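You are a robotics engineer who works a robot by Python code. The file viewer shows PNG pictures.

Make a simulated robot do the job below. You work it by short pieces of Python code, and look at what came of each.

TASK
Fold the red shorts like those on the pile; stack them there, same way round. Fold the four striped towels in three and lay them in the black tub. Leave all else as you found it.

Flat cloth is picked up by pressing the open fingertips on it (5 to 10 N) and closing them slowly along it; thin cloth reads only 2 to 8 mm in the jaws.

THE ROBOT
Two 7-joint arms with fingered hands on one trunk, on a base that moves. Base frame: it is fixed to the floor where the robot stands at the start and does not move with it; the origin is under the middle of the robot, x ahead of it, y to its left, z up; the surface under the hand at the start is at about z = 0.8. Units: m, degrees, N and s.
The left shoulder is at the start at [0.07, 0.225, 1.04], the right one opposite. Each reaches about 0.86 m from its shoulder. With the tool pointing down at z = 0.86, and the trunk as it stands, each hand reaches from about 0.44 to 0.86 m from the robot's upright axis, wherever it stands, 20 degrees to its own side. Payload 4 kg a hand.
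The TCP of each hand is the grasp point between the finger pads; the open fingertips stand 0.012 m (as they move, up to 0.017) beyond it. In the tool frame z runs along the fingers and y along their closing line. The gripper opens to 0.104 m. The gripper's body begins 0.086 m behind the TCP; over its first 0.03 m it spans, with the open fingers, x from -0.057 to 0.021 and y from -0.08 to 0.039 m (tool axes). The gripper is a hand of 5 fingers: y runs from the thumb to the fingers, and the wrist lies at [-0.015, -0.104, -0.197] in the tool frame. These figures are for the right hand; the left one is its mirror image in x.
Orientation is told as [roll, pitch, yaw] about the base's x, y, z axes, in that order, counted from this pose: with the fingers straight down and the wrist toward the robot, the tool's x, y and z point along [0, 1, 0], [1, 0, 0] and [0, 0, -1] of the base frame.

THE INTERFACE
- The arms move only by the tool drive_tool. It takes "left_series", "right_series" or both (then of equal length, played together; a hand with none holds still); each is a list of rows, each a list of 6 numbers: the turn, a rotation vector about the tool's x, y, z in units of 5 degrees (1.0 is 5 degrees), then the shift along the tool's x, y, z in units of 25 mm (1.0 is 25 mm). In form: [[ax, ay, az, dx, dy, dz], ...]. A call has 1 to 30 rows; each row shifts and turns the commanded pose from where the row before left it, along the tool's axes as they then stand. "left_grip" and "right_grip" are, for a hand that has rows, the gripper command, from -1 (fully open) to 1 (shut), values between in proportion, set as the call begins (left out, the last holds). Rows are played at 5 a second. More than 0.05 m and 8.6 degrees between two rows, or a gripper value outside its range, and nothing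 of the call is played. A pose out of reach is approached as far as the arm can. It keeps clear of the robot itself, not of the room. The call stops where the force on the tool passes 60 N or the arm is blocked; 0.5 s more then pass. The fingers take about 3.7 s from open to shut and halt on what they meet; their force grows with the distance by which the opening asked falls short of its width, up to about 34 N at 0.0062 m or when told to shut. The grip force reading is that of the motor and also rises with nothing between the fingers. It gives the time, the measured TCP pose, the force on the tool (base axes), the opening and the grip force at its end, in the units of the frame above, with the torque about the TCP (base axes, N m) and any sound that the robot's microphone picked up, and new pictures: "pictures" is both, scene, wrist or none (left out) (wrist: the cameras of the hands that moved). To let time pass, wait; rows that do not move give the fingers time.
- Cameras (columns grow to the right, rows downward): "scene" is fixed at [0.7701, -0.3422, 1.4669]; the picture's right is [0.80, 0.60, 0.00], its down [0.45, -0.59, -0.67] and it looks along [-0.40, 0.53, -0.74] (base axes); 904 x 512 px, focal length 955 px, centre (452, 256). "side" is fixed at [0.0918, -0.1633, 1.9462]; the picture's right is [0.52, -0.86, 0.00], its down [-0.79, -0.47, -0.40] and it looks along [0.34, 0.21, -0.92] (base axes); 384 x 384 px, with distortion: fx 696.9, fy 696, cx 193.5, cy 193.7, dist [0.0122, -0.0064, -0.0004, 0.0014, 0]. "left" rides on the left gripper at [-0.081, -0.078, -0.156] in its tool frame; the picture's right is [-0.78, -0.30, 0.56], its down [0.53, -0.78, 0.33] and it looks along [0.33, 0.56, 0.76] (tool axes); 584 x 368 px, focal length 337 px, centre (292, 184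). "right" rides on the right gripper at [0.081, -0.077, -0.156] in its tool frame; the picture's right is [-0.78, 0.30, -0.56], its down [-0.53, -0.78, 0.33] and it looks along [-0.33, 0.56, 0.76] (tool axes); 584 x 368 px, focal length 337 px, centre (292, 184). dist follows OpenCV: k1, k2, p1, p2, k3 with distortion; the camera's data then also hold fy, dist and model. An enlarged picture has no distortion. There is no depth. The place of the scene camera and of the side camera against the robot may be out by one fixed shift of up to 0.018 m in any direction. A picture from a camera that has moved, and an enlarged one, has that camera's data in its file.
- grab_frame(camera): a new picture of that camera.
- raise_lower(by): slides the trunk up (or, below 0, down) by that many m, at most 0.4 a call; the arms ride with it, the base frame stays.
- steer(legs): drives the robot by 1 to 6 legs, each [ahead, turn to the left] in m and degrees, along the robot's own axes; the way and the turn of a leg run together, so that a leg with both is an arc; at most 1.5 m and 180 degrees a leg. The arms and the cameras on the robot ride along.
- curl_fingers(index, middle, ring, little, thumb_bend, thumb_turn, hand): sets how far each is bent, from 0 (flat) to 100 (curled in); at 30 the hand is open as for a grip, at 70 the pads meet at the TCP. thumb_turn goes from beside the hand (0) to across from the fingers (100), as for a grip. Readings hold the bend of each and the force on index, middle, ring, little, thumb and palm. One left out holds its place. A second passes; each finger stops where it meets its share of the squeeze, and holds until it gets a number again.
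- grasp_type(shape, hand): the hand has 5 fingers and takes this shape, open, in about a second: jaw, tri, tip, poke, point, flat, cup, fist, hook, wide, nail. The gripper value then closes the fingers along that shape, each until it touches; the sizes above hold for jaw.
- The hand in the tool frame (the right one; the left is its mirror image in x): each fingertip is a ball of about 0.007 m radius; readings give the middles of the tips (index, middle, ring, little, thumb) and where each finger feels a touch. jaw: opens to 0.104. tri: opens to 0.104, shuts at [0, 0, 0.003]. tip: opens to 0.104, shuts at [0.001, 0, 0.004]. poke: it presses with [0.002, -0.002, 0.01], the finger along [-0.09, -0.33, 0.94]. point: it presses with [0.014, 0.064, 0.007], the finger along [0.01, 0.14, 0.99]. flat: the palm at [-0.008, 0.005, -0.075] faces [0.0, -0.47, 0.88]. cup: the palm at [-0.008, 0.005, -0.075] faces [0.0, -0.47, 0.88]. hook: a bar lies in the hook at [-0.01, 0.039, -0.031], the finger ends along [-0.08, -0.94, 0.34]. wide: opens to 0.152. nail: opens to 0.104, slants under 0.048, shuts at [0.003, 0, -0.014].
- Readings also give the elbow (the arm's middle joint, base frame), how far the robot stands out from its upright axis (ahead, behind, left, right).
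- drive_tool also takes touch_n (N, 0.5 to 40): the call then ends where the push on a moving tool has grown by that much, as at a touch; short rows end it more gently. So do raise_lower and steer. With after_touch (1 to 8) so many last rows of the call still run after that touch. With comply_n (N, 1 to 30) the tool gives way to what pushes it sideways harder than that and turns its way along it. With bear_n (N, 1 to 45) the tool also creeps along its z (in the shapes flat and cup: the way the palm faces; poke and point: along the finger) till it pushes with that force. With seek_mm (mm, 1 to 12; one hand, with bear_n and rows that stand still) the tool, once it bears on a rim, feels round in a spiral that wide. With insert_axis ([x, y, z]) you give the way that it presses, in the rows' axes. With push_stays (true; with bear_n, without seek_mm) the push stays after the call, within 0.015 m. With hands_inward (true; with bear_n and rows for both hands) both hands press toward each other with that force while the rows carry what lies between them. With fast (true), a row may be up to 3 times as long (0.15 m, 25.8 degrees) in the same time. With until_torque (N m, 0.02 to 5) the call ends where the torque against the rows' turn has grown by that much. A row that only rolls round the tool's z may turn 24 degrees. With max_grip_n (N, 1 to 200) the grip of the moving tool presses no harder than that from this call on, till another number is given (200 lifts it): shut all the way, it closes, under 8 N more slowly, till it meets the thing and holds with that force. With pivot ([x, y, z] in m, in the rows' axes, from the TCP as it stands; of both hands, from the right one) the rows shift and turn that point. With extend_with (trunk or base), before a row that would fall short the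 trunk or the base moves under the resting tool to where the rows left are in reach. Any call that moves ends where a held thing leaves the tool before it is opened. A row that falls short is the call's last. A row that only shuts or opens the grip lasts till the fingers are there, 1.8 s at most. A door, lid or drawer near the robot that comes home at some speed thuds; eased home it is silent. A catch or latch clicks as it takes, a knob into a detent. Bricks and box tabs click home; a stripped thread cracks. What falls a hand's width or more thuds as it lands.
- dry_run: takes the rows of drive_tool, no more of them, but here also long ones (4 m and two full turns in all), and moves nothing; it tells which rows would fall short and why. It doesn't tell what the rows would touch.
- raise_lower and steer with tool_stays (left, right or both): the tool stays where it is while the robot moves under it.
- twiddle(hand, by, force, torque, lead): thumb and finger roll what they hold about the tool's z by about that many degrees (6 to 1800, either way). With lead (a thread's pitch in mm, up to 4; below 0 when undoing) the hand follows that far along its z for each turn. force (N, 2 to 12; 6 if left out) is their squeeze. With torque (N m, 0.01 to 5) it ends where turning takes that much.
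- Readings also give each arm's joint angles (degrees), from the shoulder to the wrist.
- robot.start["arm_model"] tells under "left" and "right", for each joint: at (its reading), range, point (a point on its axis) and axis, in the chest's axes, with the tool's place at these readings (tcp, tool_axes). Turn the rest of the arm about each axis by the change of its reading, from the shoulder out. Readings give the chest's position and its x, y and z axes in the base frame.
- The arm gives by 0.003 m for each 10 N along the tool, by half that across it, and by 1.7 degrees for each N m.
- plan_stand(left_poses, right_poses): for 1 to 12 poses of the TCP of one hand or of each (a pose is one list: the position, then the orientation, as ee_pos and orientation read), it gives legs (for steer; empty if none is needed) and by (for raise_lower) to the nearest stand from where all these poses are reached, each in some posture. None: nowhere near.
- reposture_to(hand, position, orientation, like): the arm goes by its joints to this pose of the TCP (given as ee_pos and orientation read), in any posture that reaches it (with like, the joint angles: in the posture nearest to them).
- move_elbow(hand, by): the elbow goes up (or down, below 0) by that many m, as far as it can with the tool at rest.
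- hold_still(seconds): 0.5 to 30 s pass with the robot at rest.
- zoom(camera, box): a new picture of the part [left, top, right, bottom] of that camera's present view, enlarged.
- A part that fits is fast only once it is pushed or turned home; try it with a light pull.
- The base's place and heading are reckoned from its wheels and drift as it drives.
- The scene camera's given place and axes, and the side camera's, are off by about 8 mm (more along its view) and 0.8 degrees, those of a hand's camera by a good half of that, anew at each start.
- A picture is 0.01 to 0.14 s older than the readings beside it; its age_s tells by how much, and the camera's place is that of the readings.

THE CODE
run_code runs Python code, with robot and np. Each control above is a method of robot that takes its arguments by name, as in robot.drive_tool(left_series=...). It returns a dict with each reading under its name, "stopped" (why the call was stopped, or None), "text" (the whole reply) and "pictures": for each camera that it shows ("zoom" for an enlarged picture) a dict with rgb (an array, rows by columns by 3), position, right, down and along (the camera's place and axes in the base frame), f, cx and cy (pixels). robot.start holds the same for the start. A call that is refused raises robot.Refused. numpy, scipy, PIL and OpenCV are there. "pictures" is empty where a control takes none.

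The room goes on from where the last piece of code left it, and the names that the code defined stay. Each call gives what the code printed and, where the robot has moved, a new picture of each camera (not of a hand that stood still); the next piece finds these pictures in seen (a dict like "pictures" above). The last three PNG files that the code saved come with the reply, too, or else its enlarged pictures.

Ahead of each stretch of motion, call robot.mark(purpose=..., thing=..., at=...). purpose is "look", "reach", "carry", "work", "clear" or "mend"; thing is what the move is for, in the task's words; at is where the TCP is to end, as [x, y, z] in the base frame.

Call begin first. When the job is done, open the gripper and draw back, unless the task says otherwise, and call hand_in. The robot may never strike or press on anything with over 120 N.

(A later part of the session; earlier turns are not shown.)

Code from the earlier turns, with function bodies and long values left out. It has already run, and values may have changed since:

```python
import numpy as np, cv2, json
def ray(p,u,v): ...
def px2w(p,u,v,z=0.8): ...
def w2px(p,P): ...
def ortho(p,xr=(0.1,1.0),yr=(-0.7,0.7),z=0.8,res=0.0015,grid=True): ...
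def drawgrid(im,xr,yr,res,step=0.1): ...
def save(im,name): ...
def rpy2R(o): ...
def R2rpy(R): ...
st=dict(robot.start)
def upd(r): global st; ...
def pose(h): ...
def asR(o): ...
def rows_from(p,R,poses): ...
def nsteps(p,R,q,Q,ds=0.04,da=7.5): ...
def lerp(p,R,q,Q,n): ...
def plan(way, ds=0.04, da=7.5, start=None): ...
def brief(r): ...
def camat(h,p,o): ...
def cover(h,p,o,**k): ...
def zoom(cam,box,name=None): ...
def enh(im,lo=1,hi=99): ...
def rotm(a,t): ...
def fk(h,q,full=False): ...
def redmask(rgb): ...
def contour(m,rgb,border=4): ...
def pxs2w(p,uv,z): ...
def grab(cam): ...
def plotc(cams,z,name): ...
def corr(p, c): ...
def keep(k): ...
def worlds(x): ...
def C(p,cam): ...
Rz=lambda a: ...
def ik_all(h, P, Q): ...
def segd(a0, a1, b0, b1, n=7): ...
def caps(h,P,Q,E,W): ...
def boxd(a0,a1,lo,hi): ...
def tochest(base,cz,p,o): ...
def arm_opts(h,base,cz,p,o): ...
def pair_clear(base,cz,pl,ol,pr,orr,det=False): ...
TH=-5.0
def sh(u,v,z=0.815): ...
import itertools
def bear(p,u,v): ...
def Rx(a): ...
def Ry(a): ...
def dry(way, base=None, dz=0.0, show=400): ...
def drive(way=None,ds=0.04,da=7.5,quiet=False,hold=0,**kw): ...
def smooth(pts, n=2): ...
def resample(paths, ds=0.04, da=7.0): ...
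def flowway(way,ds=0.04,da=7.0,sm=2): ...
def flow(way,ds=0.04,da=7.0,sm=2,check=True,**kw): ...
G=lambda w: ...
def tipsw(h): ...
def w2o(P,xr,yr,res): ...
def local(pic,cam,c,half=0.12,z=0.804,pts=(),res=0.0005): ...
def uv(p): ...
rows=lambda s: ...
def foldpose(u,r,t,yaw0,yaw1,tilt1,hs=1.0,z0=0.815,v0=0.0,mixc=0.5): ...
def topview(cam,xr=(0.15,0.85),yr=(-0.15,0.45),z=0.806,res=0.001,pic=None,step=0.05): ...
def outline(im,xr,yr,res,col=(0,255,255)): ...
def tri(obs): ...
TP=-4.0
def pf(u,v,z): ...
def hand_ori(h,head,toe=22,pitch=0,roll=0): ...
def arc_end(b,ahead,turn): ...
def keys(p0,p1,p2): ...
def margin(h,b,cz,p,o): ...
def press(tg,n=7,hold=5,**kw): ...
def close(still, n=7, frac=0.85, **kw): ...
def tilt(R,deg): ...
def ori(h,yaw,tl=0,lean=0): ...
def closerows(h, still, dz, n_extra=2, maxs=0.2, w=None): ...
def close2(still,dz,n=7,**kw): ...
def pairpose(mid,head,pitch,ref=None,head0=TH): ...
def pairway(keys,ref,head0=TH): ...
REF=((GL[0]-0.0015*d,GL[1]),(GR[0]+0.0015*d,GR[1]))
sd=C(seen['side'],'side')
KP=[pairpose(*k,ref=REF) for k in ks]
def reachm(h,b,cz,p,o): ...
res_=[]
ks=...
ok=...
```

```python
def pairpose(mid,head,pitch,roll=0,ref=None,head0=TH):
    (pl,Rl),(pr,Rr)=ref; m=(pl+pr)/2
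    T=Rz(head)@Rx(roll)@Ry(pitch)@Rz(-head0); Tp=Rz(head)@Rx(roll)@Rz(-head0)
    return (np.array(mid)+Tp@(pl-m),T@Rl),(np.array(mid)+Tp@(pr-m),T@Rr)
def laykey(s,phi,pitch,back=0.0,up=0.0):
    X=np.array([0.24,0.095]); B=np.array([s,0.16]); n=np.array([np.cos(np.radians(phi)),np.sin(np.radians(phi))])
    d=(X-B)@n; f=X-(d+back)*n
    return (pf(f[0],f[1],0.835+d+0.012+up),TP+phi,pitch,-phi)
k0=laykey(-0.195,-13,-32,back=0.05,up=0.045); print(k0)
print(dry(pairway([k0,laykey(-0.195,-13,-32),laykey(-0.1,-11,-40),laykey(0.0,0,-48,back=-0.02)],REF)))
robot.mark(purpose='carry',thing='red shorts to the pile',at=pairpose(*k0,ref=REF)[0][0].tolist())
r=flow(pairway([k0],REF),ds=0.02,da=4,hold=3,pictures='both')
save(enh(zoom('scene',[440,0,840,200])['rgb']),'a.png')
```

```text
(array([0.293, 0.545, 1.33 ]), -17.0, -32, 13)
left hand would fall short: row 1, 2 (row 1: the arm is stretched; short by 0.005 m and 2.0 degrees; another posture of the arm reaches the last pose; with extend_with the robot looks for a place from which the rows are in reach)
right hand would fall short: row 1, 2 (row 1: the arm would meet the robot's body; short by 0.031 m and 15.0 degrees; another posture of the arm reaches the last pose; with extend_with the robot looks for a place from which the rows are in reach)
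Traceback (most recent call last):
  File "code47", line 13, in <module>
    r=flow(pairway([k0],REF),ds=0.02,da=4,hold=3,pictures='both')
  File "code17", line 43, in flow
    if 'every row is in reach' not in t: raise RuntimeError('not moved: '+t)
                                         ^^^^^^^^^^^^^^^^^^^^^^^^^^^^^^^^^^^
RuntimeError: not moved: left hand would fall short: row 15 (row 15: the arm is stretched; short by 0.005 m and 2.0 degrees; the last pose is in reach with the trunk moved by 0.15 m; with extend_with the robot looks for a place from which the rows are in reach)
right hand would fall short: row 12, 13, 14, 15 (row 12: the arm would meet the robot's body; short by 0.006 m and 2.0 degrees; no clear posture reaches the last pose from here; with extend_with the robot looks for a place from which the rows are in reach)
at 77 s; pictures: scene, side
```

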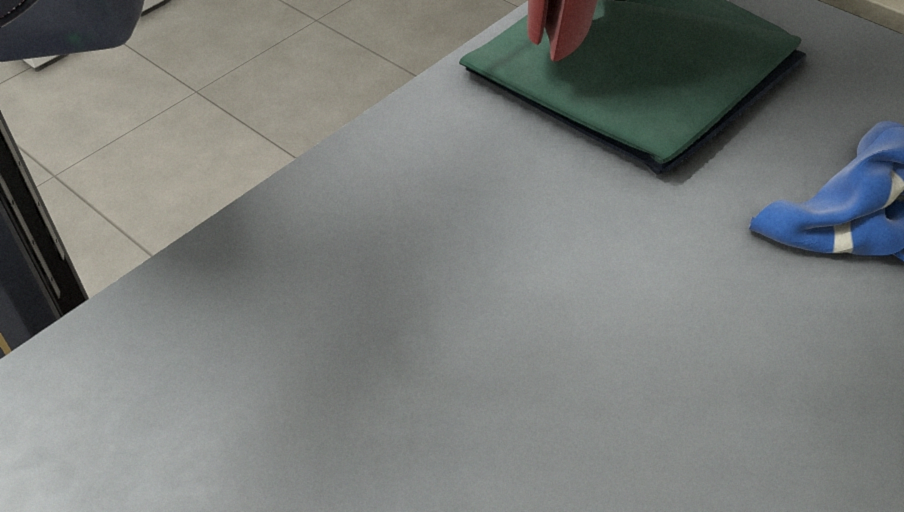

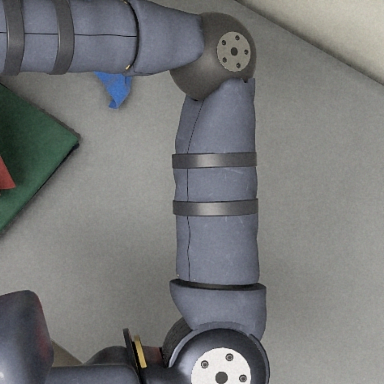

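```python
def pairpose(mid,head,pitch,roll=0,dh=0,rf=1.0,ref=None,head0=TH):
    (pl,Rl),(pr,Rr)=ref; m=(pl+pr)/2
    T=Rz(head+dh)@Rx(roll*rf)@Ry(pitch)@Rz(-head0); Tp=Rz(head)@Rx(roll)@Rz(-head0)
    return (np.array(mid)+Tp@(pl-m),T@Rl),(np.array(mid)+Tp@(pr-m),T@Rr)
for dz in (0,0.08):
  for dh,rf,pit in [(13,1,-32),(13,0.5,-32),(18,0.5,-35),(13,0,-35),(18,1,-40)]:
    ks=[laykey(-0.195,-12,pit,back=0.04,up=0.04)+(dh,rf),laykey(-0.195,-12,pit)+(dh,rf),laykey(-0.1,-10,-42)+(dh*0.8,rf),laykey(0.0,0,-48,back=-0.02)+(0,rf),(pf(-0.235,0.095,0.86),TP,-32),(pf(-0.28,0.095,0.87),TP,-28)]
    print(dz,dh,rf,pit,dry(pairway(ks,REF),dz=dz,show=130))
```

```text
0 13 1 -32 right hand would fall short: row 1 (row 1: the arm would meet the robot's body; short by 0.006 m and 2.0 degrees; another posture 
0 13 0.5 -32 right hand would fall short: row 1 (row 1: the arm would meet the robot's body; short by 0.01 m and 4.0 degrees; another posture o
0 18 0.5 -35 right hand would fall short: row 1 (row 1: the arm would meet the robot's body; short by 0.008 m and 3.0 degrees; another posture 
0 13 0 -35 right hand would fall short: row 1, 2 (row 1: the arm would meet the robot's body; short by 0.02 m and 7.0 degrees; another postur
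0 18 1 -40 every row is in reach
0.08 13 1 -32 every row is in reach
0.08 13 0.5 -32 every row is in reach
0.08 18 0.5 -35 every row is in reach
0.08 13 0 -35 right hand would fall short: row 1 (row 1: the arm would meet the robot's body; short by 0.012 m and 4.0 degrees; another posture 
0.08 18 1 -40 every row is in reach
at 77 s; pictures: scene, side
```

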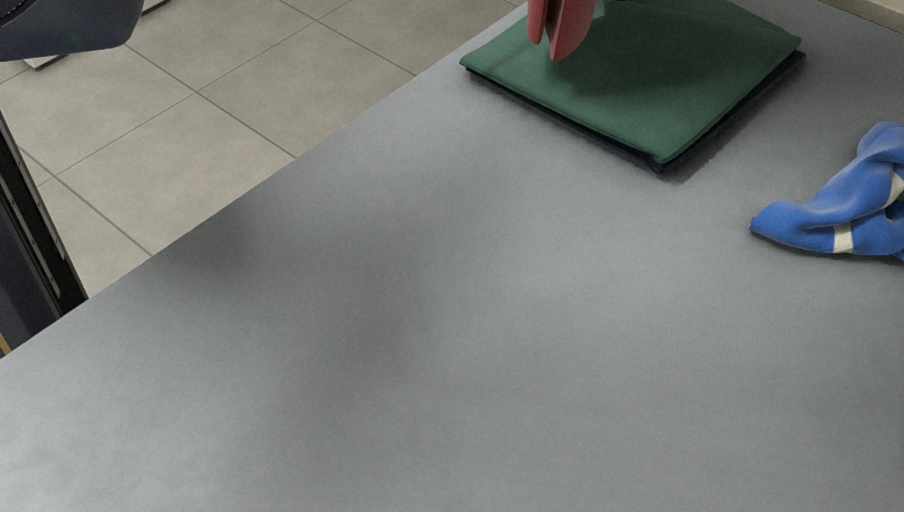

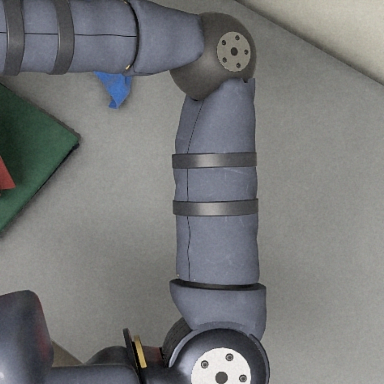

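```python
k0=laykey(-0.195,-12,-35,back=0.04,up=0.04)+(11,1)
robot.mark(purpose='carry',thing='red shorts to the pile',at=pairpose(*k0,ref=REF)[0][0].tolist())
r=upd(robot.raise_lower(by=0.075,tool_stays='both')); brief(r)
r=flow(pairway([k0],REF),ds=0.02,da=4,hold=3,pictures='both')
save(enh(zoom('scene',[440,0,840,200])['rgb']),'a.png')
```

```text
stopped: None t 78.6
  left [0.2695, 0.4818, 1.3195] [16.1, -19.0, 8.9] F [0.6, -0.7, -1.3] w 0.0002 gf 20.5 ff [0.0, 0.1, 0.0, 0.0, 0.2, 0.1] q [86.6, 42.1, -44.7, 113.4, 65.3, -86.6, 19.2] elb [-0.099, 0.509, 1.265]
  right [0.3593, 0.3829, 1.3194] [-15.9, -19.3, 74.5] F [-0.8, 2.9, -2.8] w 0.0 gf 19.4 ff [0.0, 0.0, 0.1, 0.1, 0.0, 0.0] q [109.1, 20.7, -73.2, 107.3, 57.7, -91.6, 54.5] elb [0.497, 0.038, 1.375]
  chest [0.0127, -0.0219, 1.2658] base [0.0075, -0.0224, 48.7]
stopped: None t 82.0
  left [0.3178, 0.5962, 1.3407] [25.7, -11.5, -40.3] F [-1.2, -0.6, -2.4] w 0.0 gf 19.8 ff [0.1, 0.1, 0.1, 0.0, 0.0, 0.0] q [92.8, 29.0, -40.1, 58.3, 94.6, -89.3, -63.0] elb [-0.027, 0.498, 1.296]
  right [0.2824, 0.4712, 1.3135] [-4.1, -25.0, 23.3] F [-1.2, 2.2, -1.7] w 0.0 gf 20.0 ff [0.1, 0.1, 0.0, 0.0, 0.0, 0.0] q [121.5, -17.7, -91.8, 65.5, 61.0, -110.5, 94.6] elb [0.312, 0.157, 1.426]
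  chest [0.0128, -0.0221, 1.2657] base [0.0075, -0.0224, 48.7]
at 82 s; pictures: scene, right, left, side, a.png
```

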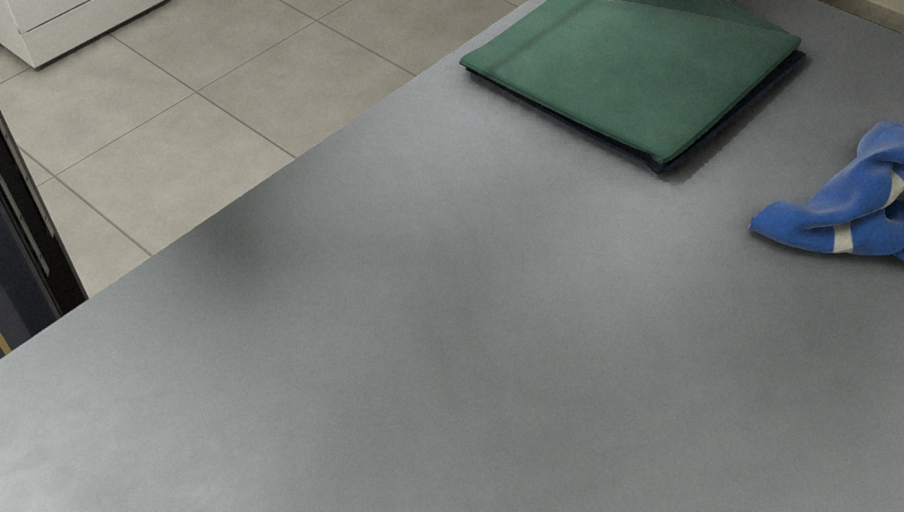

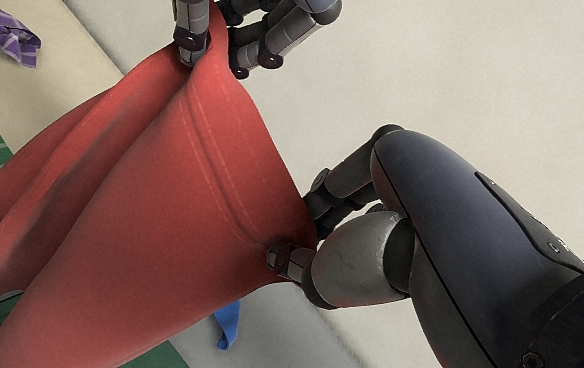

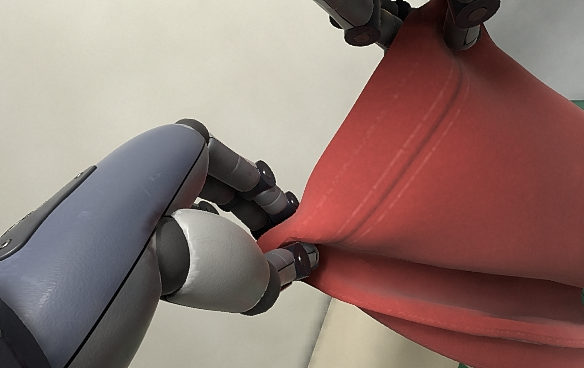

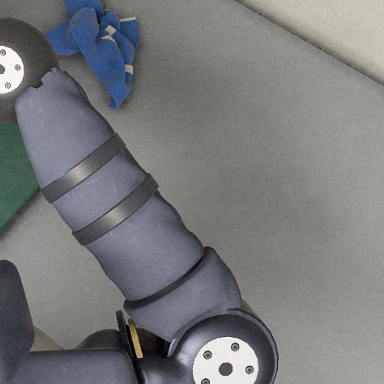

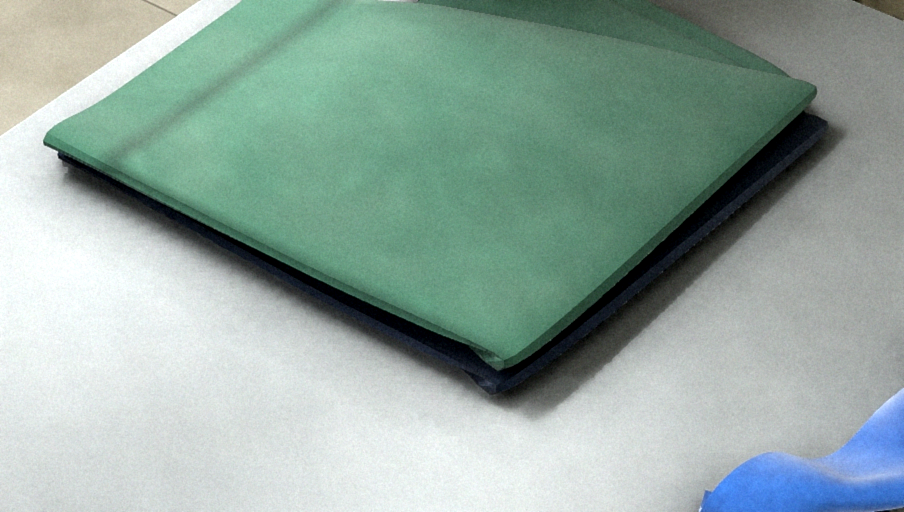

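```python
sc=C(seen['scene'],'scene')
for y in (0.36,0.38,0.40,0.42,0.44): print(y,w2px(sc,[0.26,y,0.87])[0])
lc=C(seen['left'],'left'); rc=C(seen['right'],'right')
for n,c,ps in (('left',lc,[(583,100),(583,200),(583,290),(583,340),(480,367)]),('right',rc,[(0,290),(20,291),(0,175),(0,340),(60,367)])):
    for p in ps: print(n,p,px2w(c,*p,0.88))
a=zoom('left',[330,130,584,368]); b=zoom('right',[0,60,250,368])
save(cv2.resize(enh(a['rgb']),None,fx=1.8,fy=1.8),'a.png'); save(cv2.resize(enh(b['rgb']),None,fx=1.8,fy=1.8),'b.png')
```

```text
0.36 [478.683  22.818]
0.38 [489.459  14.176]
0.4 [500.018   5.708]
0.42 [510.369  -2.593]
0.44 [520.516 -10.73 ]
left (583, 100) [0.454 0.347 0.88 ]
left (583, 200) [0.415 0.49  0.88 ]
left (583, 290) [0.384 0.606 0.88 ]
left (583, 340) [0.368 0.665 0.88 ]
left (480, 367) [0.476 0.778 0.88 ]
right (0, 290) [0.362 0.641 0.88 ]
right (20, 291) [0.378 0.626 0.88 ]
right (0, 175) [0.468 0.804 0.88 ]
right (0, 340) [0.326 0.586 0.88 ]
right (60, 367) [0.351 0.512 0.88 ]
at 84 s; pictures: a.png, b.png
```

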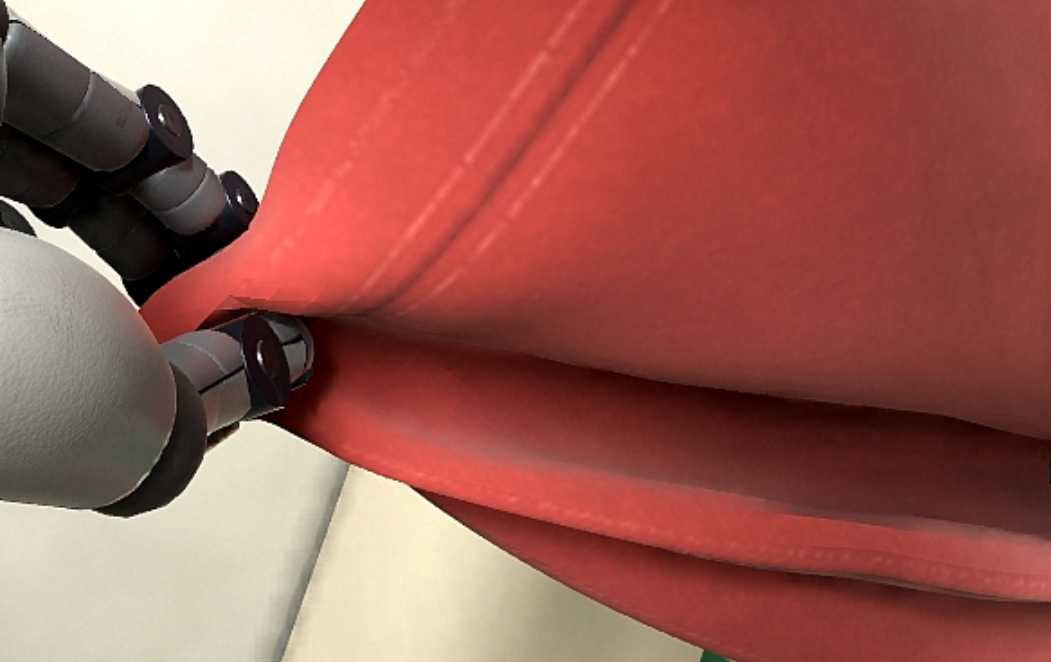

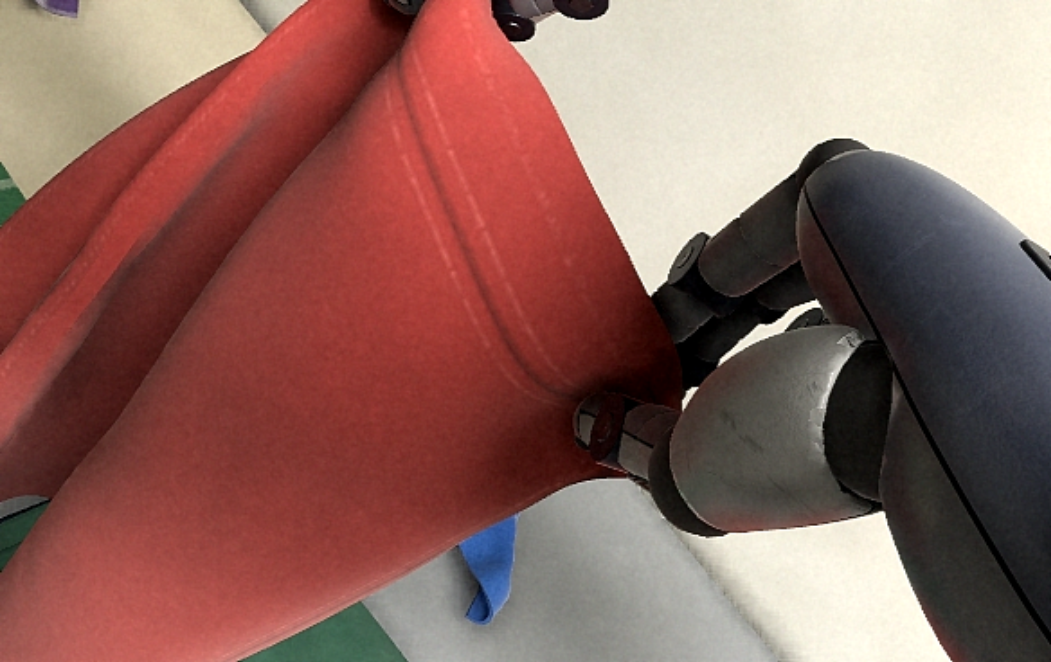

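```python
ks=[((0.298,0.535,1.285),-14,-35,5,12,1),((0.32,0.475,1.248),-12,-33,0,8,1),((0.365,0.42,1.215),-8,-30,0,3,1),((0.45,0.41,1.14),-5,-28,0,0,1)]
print(dry(pairway(ks,REF)))
robot.mark(purpose='carry',thing='red shorts, legs onto the pile',at=pairpose(*ks[-1],ref=REF)[0][0].tolist())
r=flow(pairway(ks,REF),ds=0.014,da=4,hold=1,pictures='both')
save(enh(zoom('scene',[440,0,840,200])['rgb']),'a.png')
```

```text
every row is in reach
stopped: None t 89.3
  left [0.4554, 0.4758, 1.1405] [12.1, -12.6, -37.1] F [-1.2, 1.1, 0.0] w 0.0 gf 20.0 ff [0.0, 0.1, 0.0, 0.0, 0.1, 0.1] q [75.0, 14.8, -49.4, 62.8, 87.6, -71.8, -51.1] elb [0.047, 0.461, 1.195]
  right [0.443, 0.3445, 1.1393] [-11.1, -12.6, 26.5] F [0.2, 0.9, -0.5] w 0.0 gf 19.9 ff [0.1, 0.0, 0.0, 0.1, 0.1, 0.0] q [117.9, 14.2, -114.1, 103.5, 68.4, -92.9, 106.1] elb [0.467, 0.057, 1.411]
  chest [0.0122, -0.0219, 1.2661] base [0.0075, -0.0224, 48.7]
at 89 s; pictures: scene, right, left, side, a.png
```

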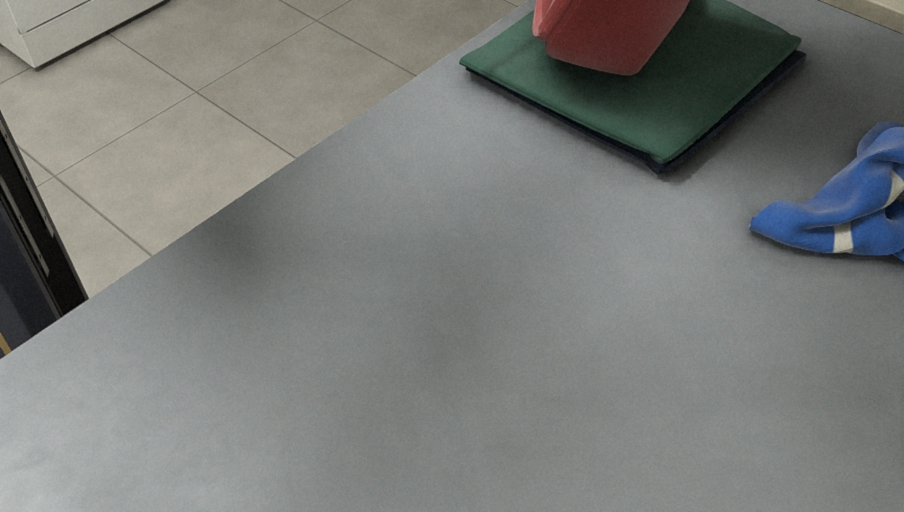

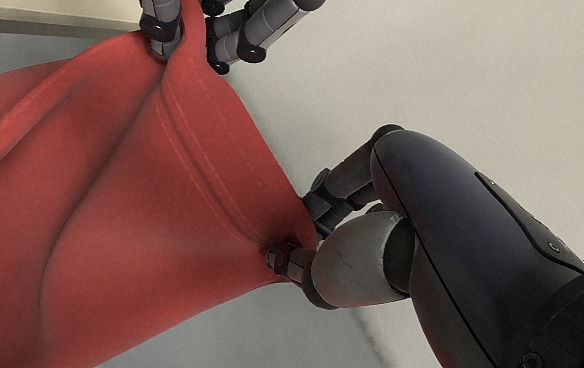

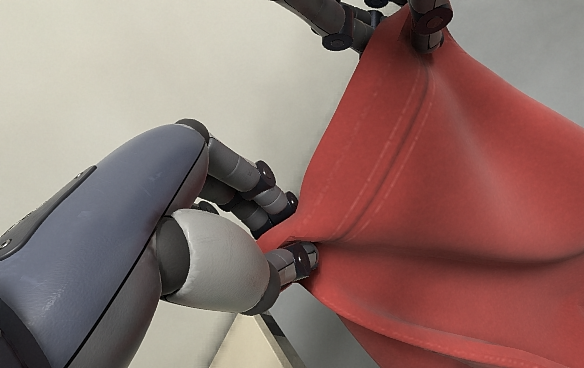

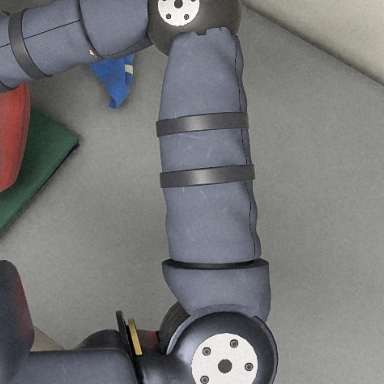

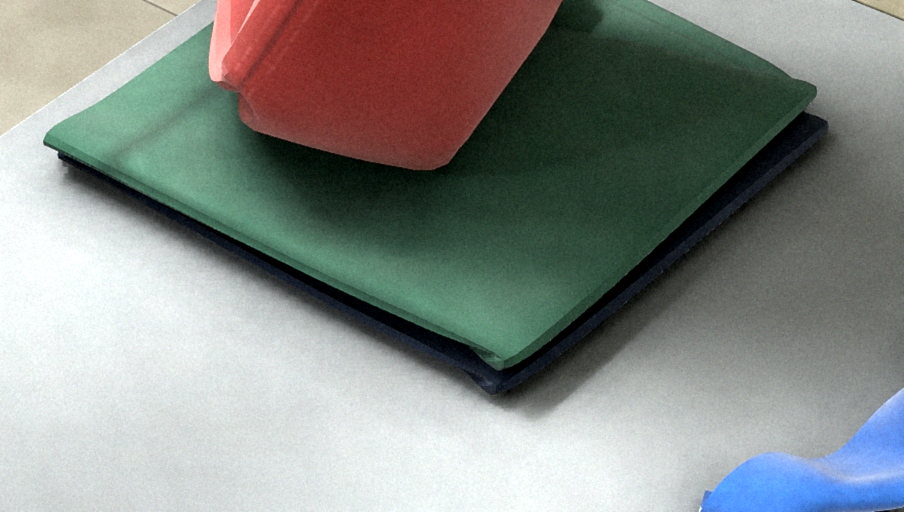

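```python
kw=dict(xr=(0.1,0.7),yr=(0.15,0.8),res=0.0015,z=0.835)
ims=[]
for pit in (-10,5,18):
    k=((0.45,0.41,1.135),-5,pit,0,0,1); L,R_=pairpose(*k,ref=REF)
    print(pit,dry(pairway([k],REF),show=150)); ims.append(np.vstack([cover('left',*L,**kw),cover('right',*R_,**kw)]))
save(np.hstack(ims),'a.png')
```

```text
-10 every row is in reach
5 left hand would fall short: row 1 (row 1: the arm is stretched; short by 0.002 m and 6.0 degrees; no clear posture reaches the last pose from here; it
18 left hand would fall short: row 1 (row 1: the arm is stretched; short by 0.002 m and 18.0 degrees; no clear posture reaches the last pose from here; i
at 90 s; pictures: scene, side, a.png
```

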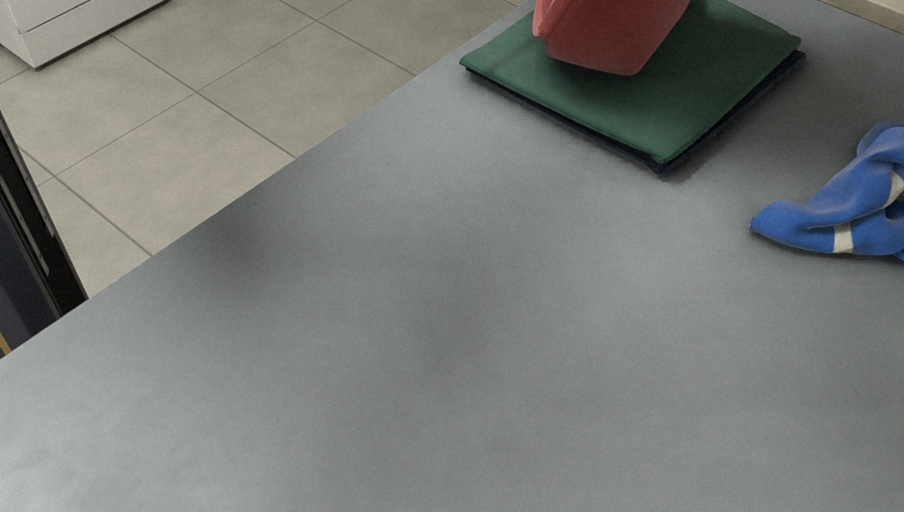

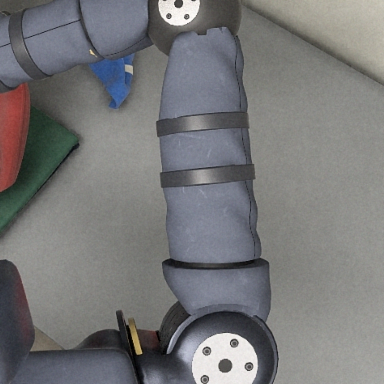

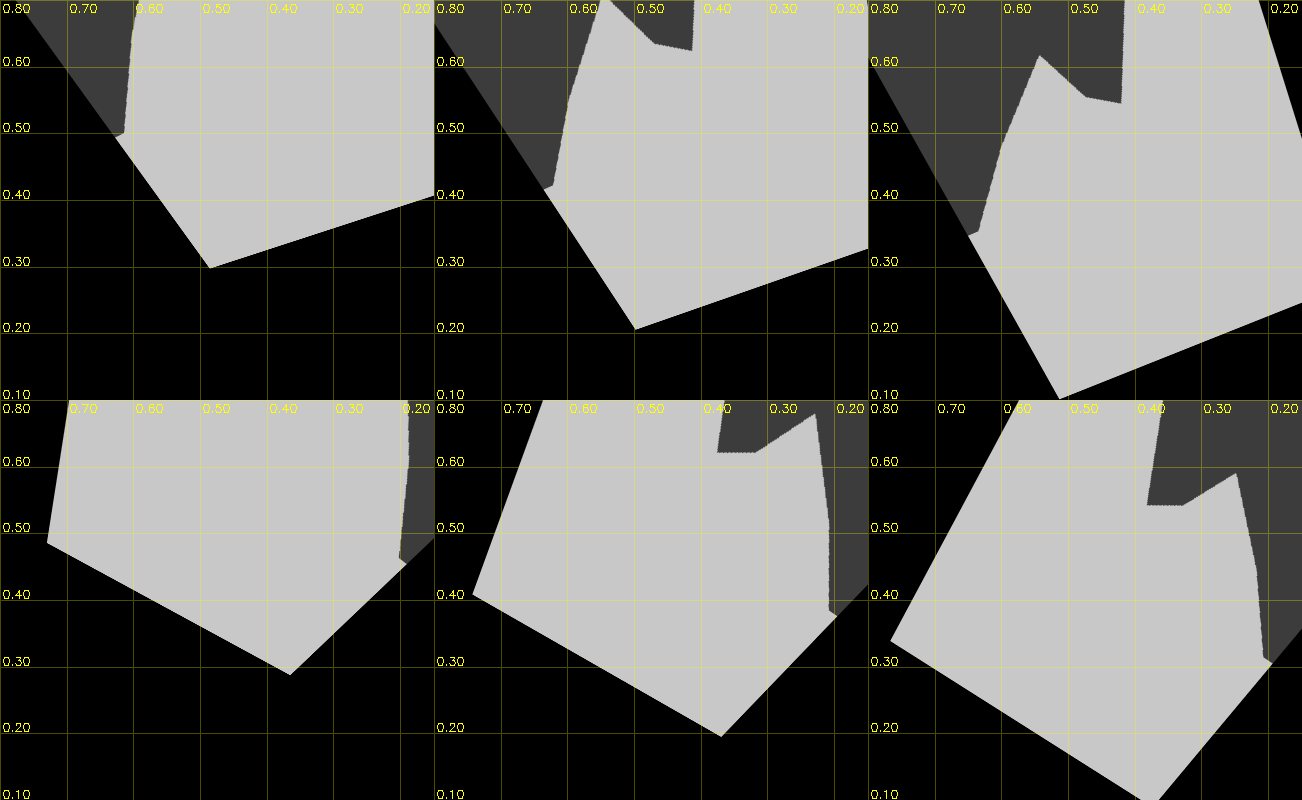

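```python
k=((0.455,0.405,1.115),-4,-1,0,0,1)
robot.mark(purpose='look',thing='red shorts, legs on the pile',at=pairpose(*k,ref=REF)[0][0].tolist())
r=flow(pairway([k],REF),ds=0.014,da=5,pictures='both')
save(np.hstack([topview(h,(0.2,0.65),(0.25,0.75),0.838,0.001,pic=r['pictures'][h]) for h in ('left','right')]),'a.png')
```

```text
stopped: None t 92.1
  left [0.4598, 0.471, 1.1152] [-2.6, 10.9, -35.7] F [3.1, 0.6, 0.2] w 0.0 gf 19.6 ff [0.0, 0.1, 0.0, 0.1, 0.0, 0.1] q [90.8, -7.2, -58.6, 19.1, 84.0, -88.9, -57.4] elb [0.149, 0.384, 1.281]
  right [0.4509, 0.3385, 1.1148] [3.0, 10.4, 27.4] F [0.9, -0.6, -0.6] w 0.0 gf 20.2 ff [0.0, 0.0, 0.1, 0.1, 0.0, 0.0] q [110.7, 28.5, -106.1, 99.6, 80.0, -79.3, 94.2] elb [0.519, -0.0, 1.367]
  chest [0.0128, -0.022, 1.2661] base [0.0075, -0.0224, 48.8]
at 92 s; pictures: scene, right, left, side, a.png
```

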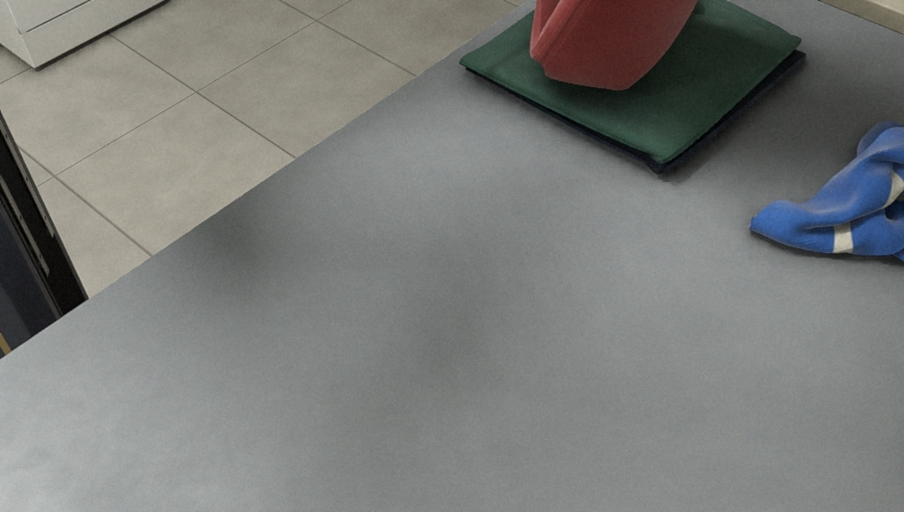

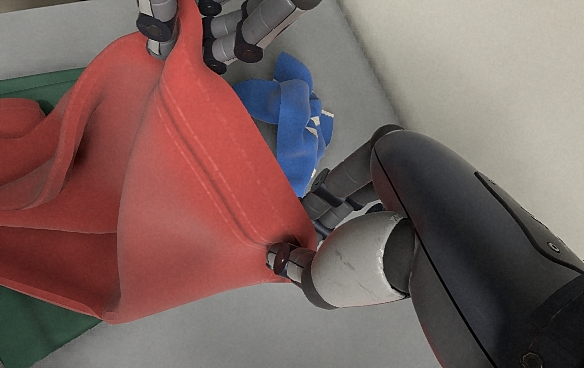

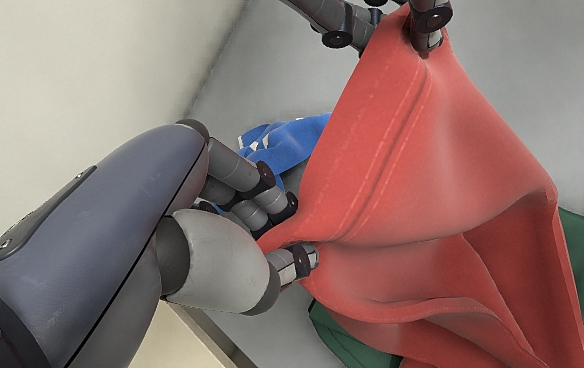

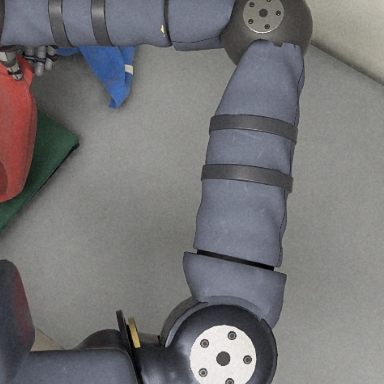

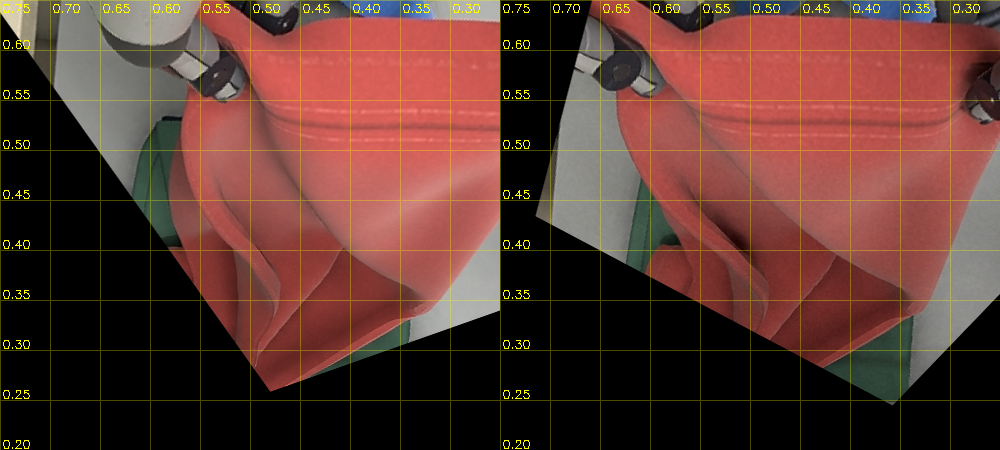

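```python
b=st['robot x, y, heading']; b1=arc_end(arc_end(b,-0.07,-53.8),-0.23,0); print(b1)
def edge_x(y): return 0.177+0.086*y
ks=[((0.12,0.10,1.30),TH,-35),((0.115,0.10,0.90),TH,-8),((0.22,0.092,0.865),TH,-5),((0.42,0.075,0.865),TH,-5)]
for cz in (1.266,1.2,1.15):
    print(cz,[(round(margin('left',b1,cz,*pairpose(*k,ref=REF)[0]),3),round(margin('right',b1,cz,*pairpose(*k,ref=REF)[1]),3)) for k in ks])
ks=[((0.42,0.41,1.25),2,-22),((0.36,0.42,1.335),28,-33)]
robot.mark(purpose='mend',thing='red shorts, lift off the pile',at=pairpose(*ks[-1],ref=REF)[0][0].tolist())
r=flow(pairway(ks,REF),ds=0.028,da=6,pictures='scene')
```

```text
(np.float64(-0.2842134394078485), np.float64(-0.0275146587025936), -5.0)
1.266 [(0.012, 0.063), (0.042, 0.077), (0.125, 0.075), (0.109, -1)]
1.2 [(0.046, 0.059), (0.022, 0.08), (0.105, 0.08), (0.116, 0.03)]
1.15 [(0.076, 0.055), (0.013, 0.082), (0.095, 0.083), (0.119, 0.043)]
stopped: None t 95.5
  left [0.3292, 0.4802, 1.3342] [13.7, -16.7, -4.3] F [-0.9, 0.3, -2.2] w 0.0 gf 20.2 ff [0.1, 0.0, 0.0, 0.0, 0.0, 0.1] q [95.1, 37.1, -54.8, 96.4, 79.5, -75.6, 3.9] elb [-0.07, 0.505, 1.301]
  right [0.3907, 0.3621, 1.3348] [-13.9, -16.5, 60.0] F [-0.2, 2.7, -1.6] w 0.0 gf 19.9 ff [0.1, 0.1, 0.0, 0.1, 0.1, 0.0] q [132.8, 21.6, -97.5, 102.7, 75.8, -82.7, 67.8] elb [0.459, -0.013, 1.476]
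  chest [0.013, -0.0217, 1.2647] base [0.0075, -0.0224, 48.7]
at 96 s; pictures: scene, right, left, side
```

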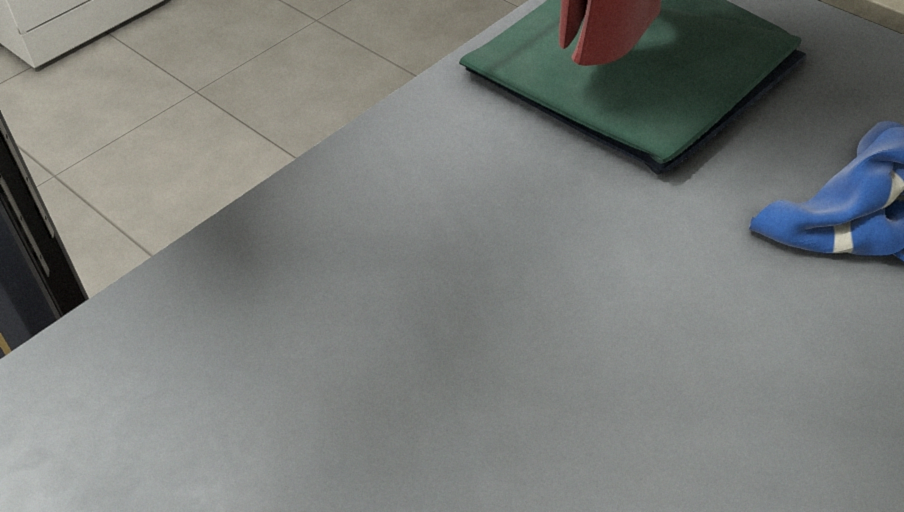

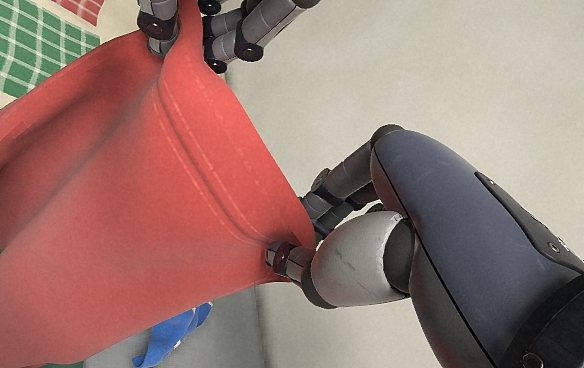

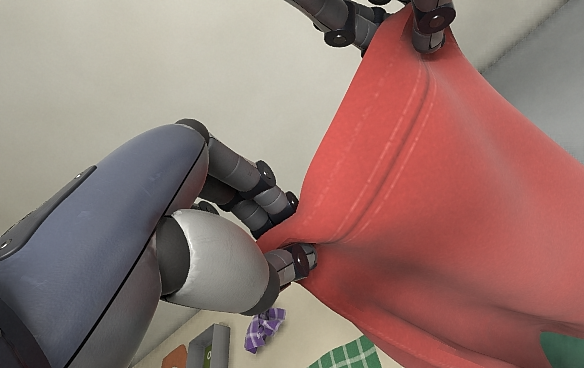

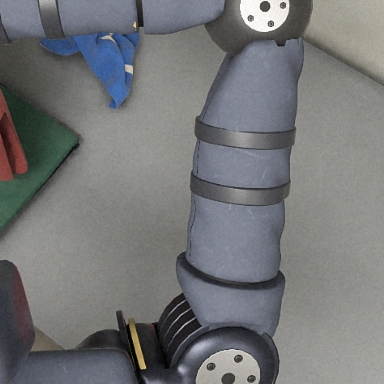

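```python
robot.mark(purpose='mend',thing='red shorts, to the table edge',at=[0.13,0.15,1.33])
r=upd(robot.steer(legs=[[-0.07,-53.7],[-0.24,0]])); brief(r)
```

```text
stopped: None t 100.3
  left [0.3021, 0.0175, 1.3352] [14.2, -17.1, -58.0] F [0.1, 0.9, -1.4] w 0.0 gf 19.6 ff [0.1, 0.0, 0.0, 0.0, 0.1, 0.1] q [94.9, 37.3, -54.7, 96.9, 79.1, -75.3, 4.0] elb [0.088, 0.355, 1.3]
  right [0.2434, -0.1016, 1.3362] [-14.0, -16.8, 6.5] F [2.9, -0.5, -1.1] w 0.0 gf 19.9 ff [0.0, 0.0, 0.1, 0.0, 0.1, 0.0] q [132.8, 21.6, -97.4, 102.8, 75.6, -82.7, 67.9] elb [-0.016, -0.379, 1.476]
  chest [-0.2893, -0.0253, 1.2647] base [-0.2861, -0.0257, -5.3]
at 100 s; pictures: scene, right, left, side
```

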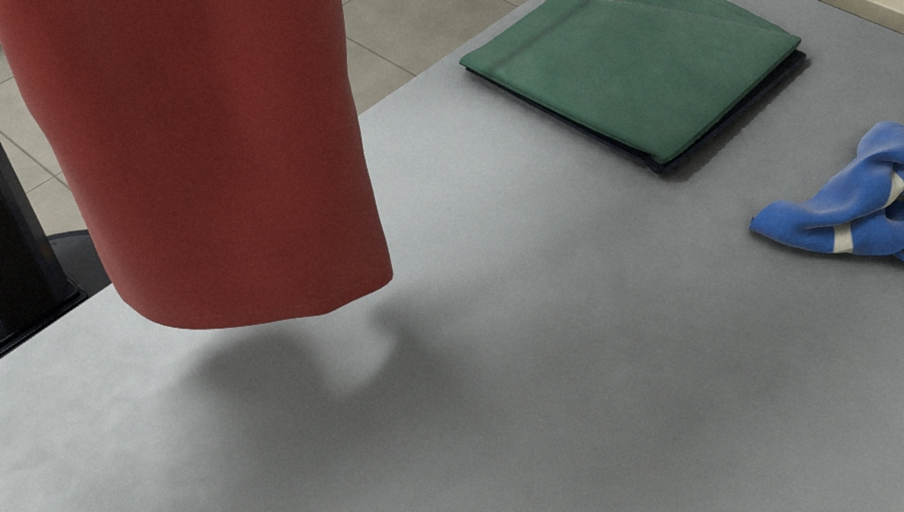

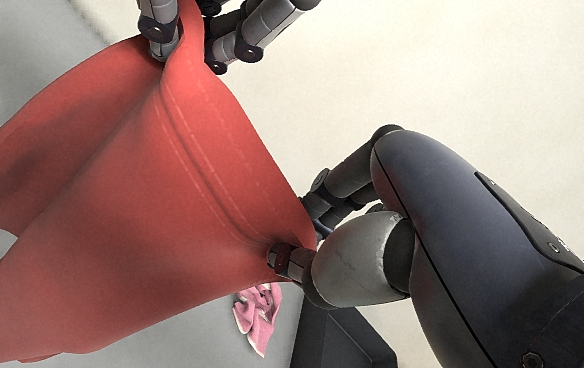

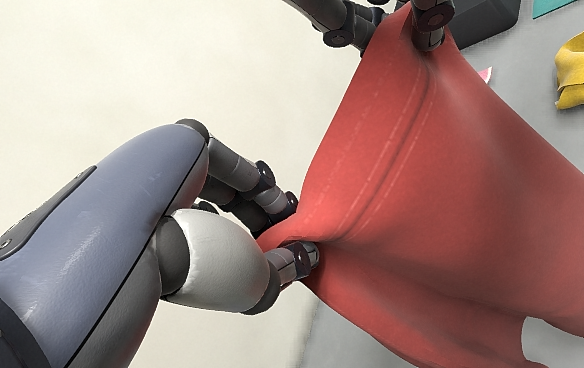

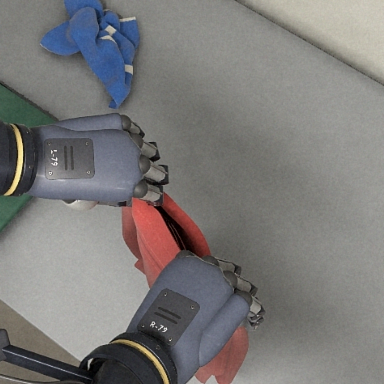

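```python
robot.mark(purpose='mend',thing='red shorts, hang in front of the table edge',at=[0.13,0.15,0.88])
r=flow(pairway([((0.13,0.07,1.33),TH-5,-30),((0.115,0.09,1.22),TH,-24),((0.12,0.09,1.0),TH,-8)],REF),ds=0.035,da=6)
r=upd(robot.raise_lower(by=-0.10)); brief(r)
```

```text
stopped: None t 104.7
  left [0.1279, 0.1571, 0.9998] [1.2, 4.5, -36.1] F [-1.1, 0.1, 0.8] w 0.0 gf 20.0 ff [0.0, 0.0, 0.1, 0.0, 0.0, 0.0] q [58.5, 74.5, -70.1, 137.8, 57.5, -62.0, 35.5] elb [-0.076, 0.496, 1.216]
  right [0.1171, 0.0233, 0.9989] [-0.8, 4.5, 25.9] F [-1.9, -0.6, -1.8] w 0.0 gf 19.7 ff [0.1, 0.1, 0.0, 0.0, 0.0, 0.1] q [102.7, 7.2, -112.6, 117.3, 56.1, -63.0, 91.9] elb [0.082, -0.308, 1.33]
  chest [-0.2874, -0.0252, 1.2653] base [-0.286, -0.0257, -5.3]
stopped: None t 106.5
  left [0.1279, 0.1566, 0.9005] [1.2, 4.4, -36.1] F [-0.9, 1.3, 0.7] w 0.0 gf 20.0 ff [0.0, 0.1, 0.1, 0.0, 0.0, 0.0] q [58.8, 74.5, -70.2, 137.8, 57.7, -62.1, 35.6] elb [-0.076, 0.496, 1.116]
  right [0.1175, 0.0237, 0.8997] [-0.8, 4.5, 25.9] F [1.6, -1.9, -1.3] w 0.0 gf 20.1 ff [0.1, 0.0, 0.0, 0.1, 0.1, 0.0] q [103.0, 7.1, -112.5, 117.2, 56.4, -62.9, 91.8] elb [0.082, -0.307, 1.232]
  chest [-0.2876, -0.0253, 1.1647] base [-0.286, -0.0257, -5.3]
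at 107 s; pictures: scene, right, left, side
```

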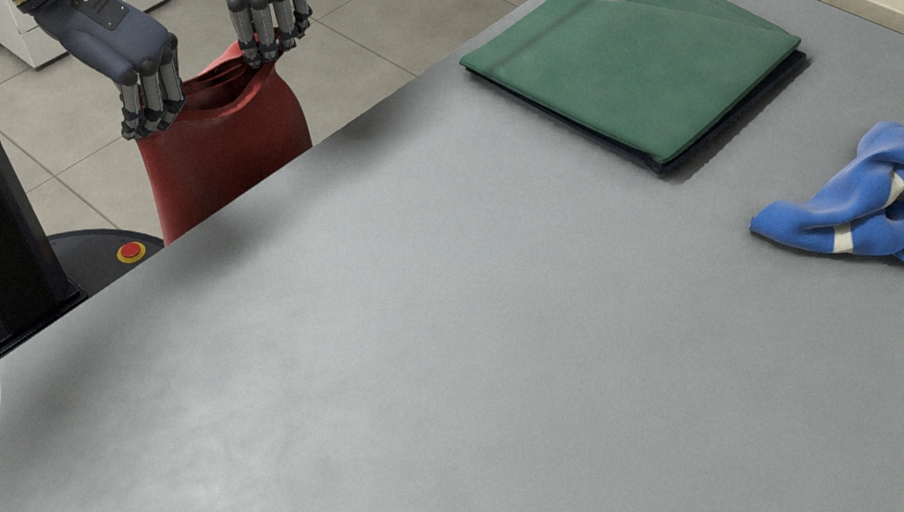

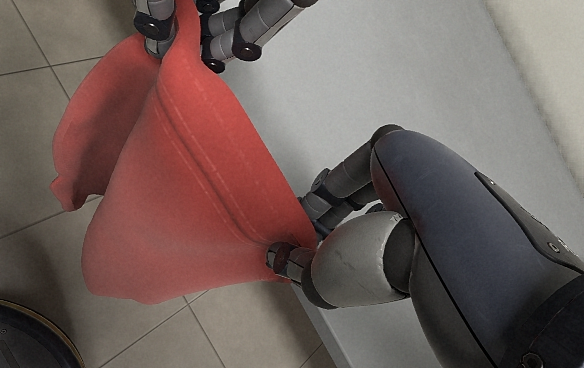

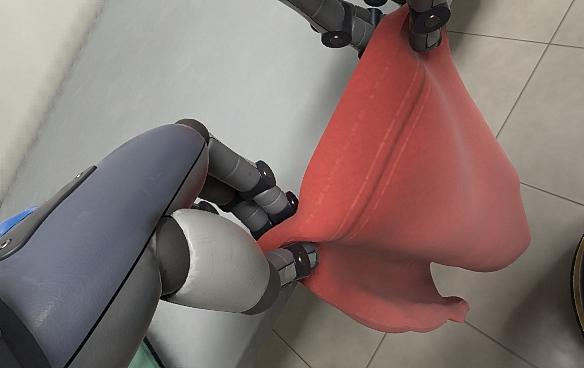

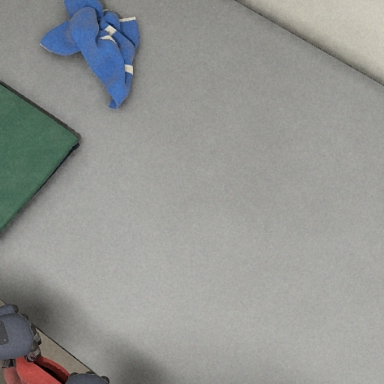

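```python
robot.mark(purpose='mend',thing='red shorts, draw flat over the table edge',at=[0.39,0.135,0.84])
r=flow(pairway([((0.155,0.088,0.845),TH,-6),((0.22,0.082,0.835),TH,-4),((0.375,0.068,0.835),TH,-4)],REF),ds=0.014,da=6,pictures='both')
```

```text
stopped: None t 111.4
  left [0.3801, 0.1336, 0.8325] [-1.0, 8.4, -36.6] F [-1.0, 0.4, 0.6] w 0.0 gf 20.5 ff [0.0, 0.0, 0.0, 0.1, 0.0, 0.0] q [66.1, 38.1, -70.6, 71.5, 72.5, -59.3, -0.9] elb [0.069, 0.3581, 1.061]
  right [0.3689, 0.0002, 0.8338] [1.0, 7.9, 25.8] F [0.1, -0.1, -1.7] w 0.0 gf 19.6 ff [0.0, 0.0, 0.0, 0.1, 0.0, 0.0] q [84.7, -2.0, -107.0, 50.5, 83.7, -46.7, 28.4] elb [0.091, -0.255, 1.128]
  chest [-0.2875, -0.0253, 1.1645] base [-0.286, -0.0257, -5.3]
at 111 s; pictures: scene, right, left, side
```

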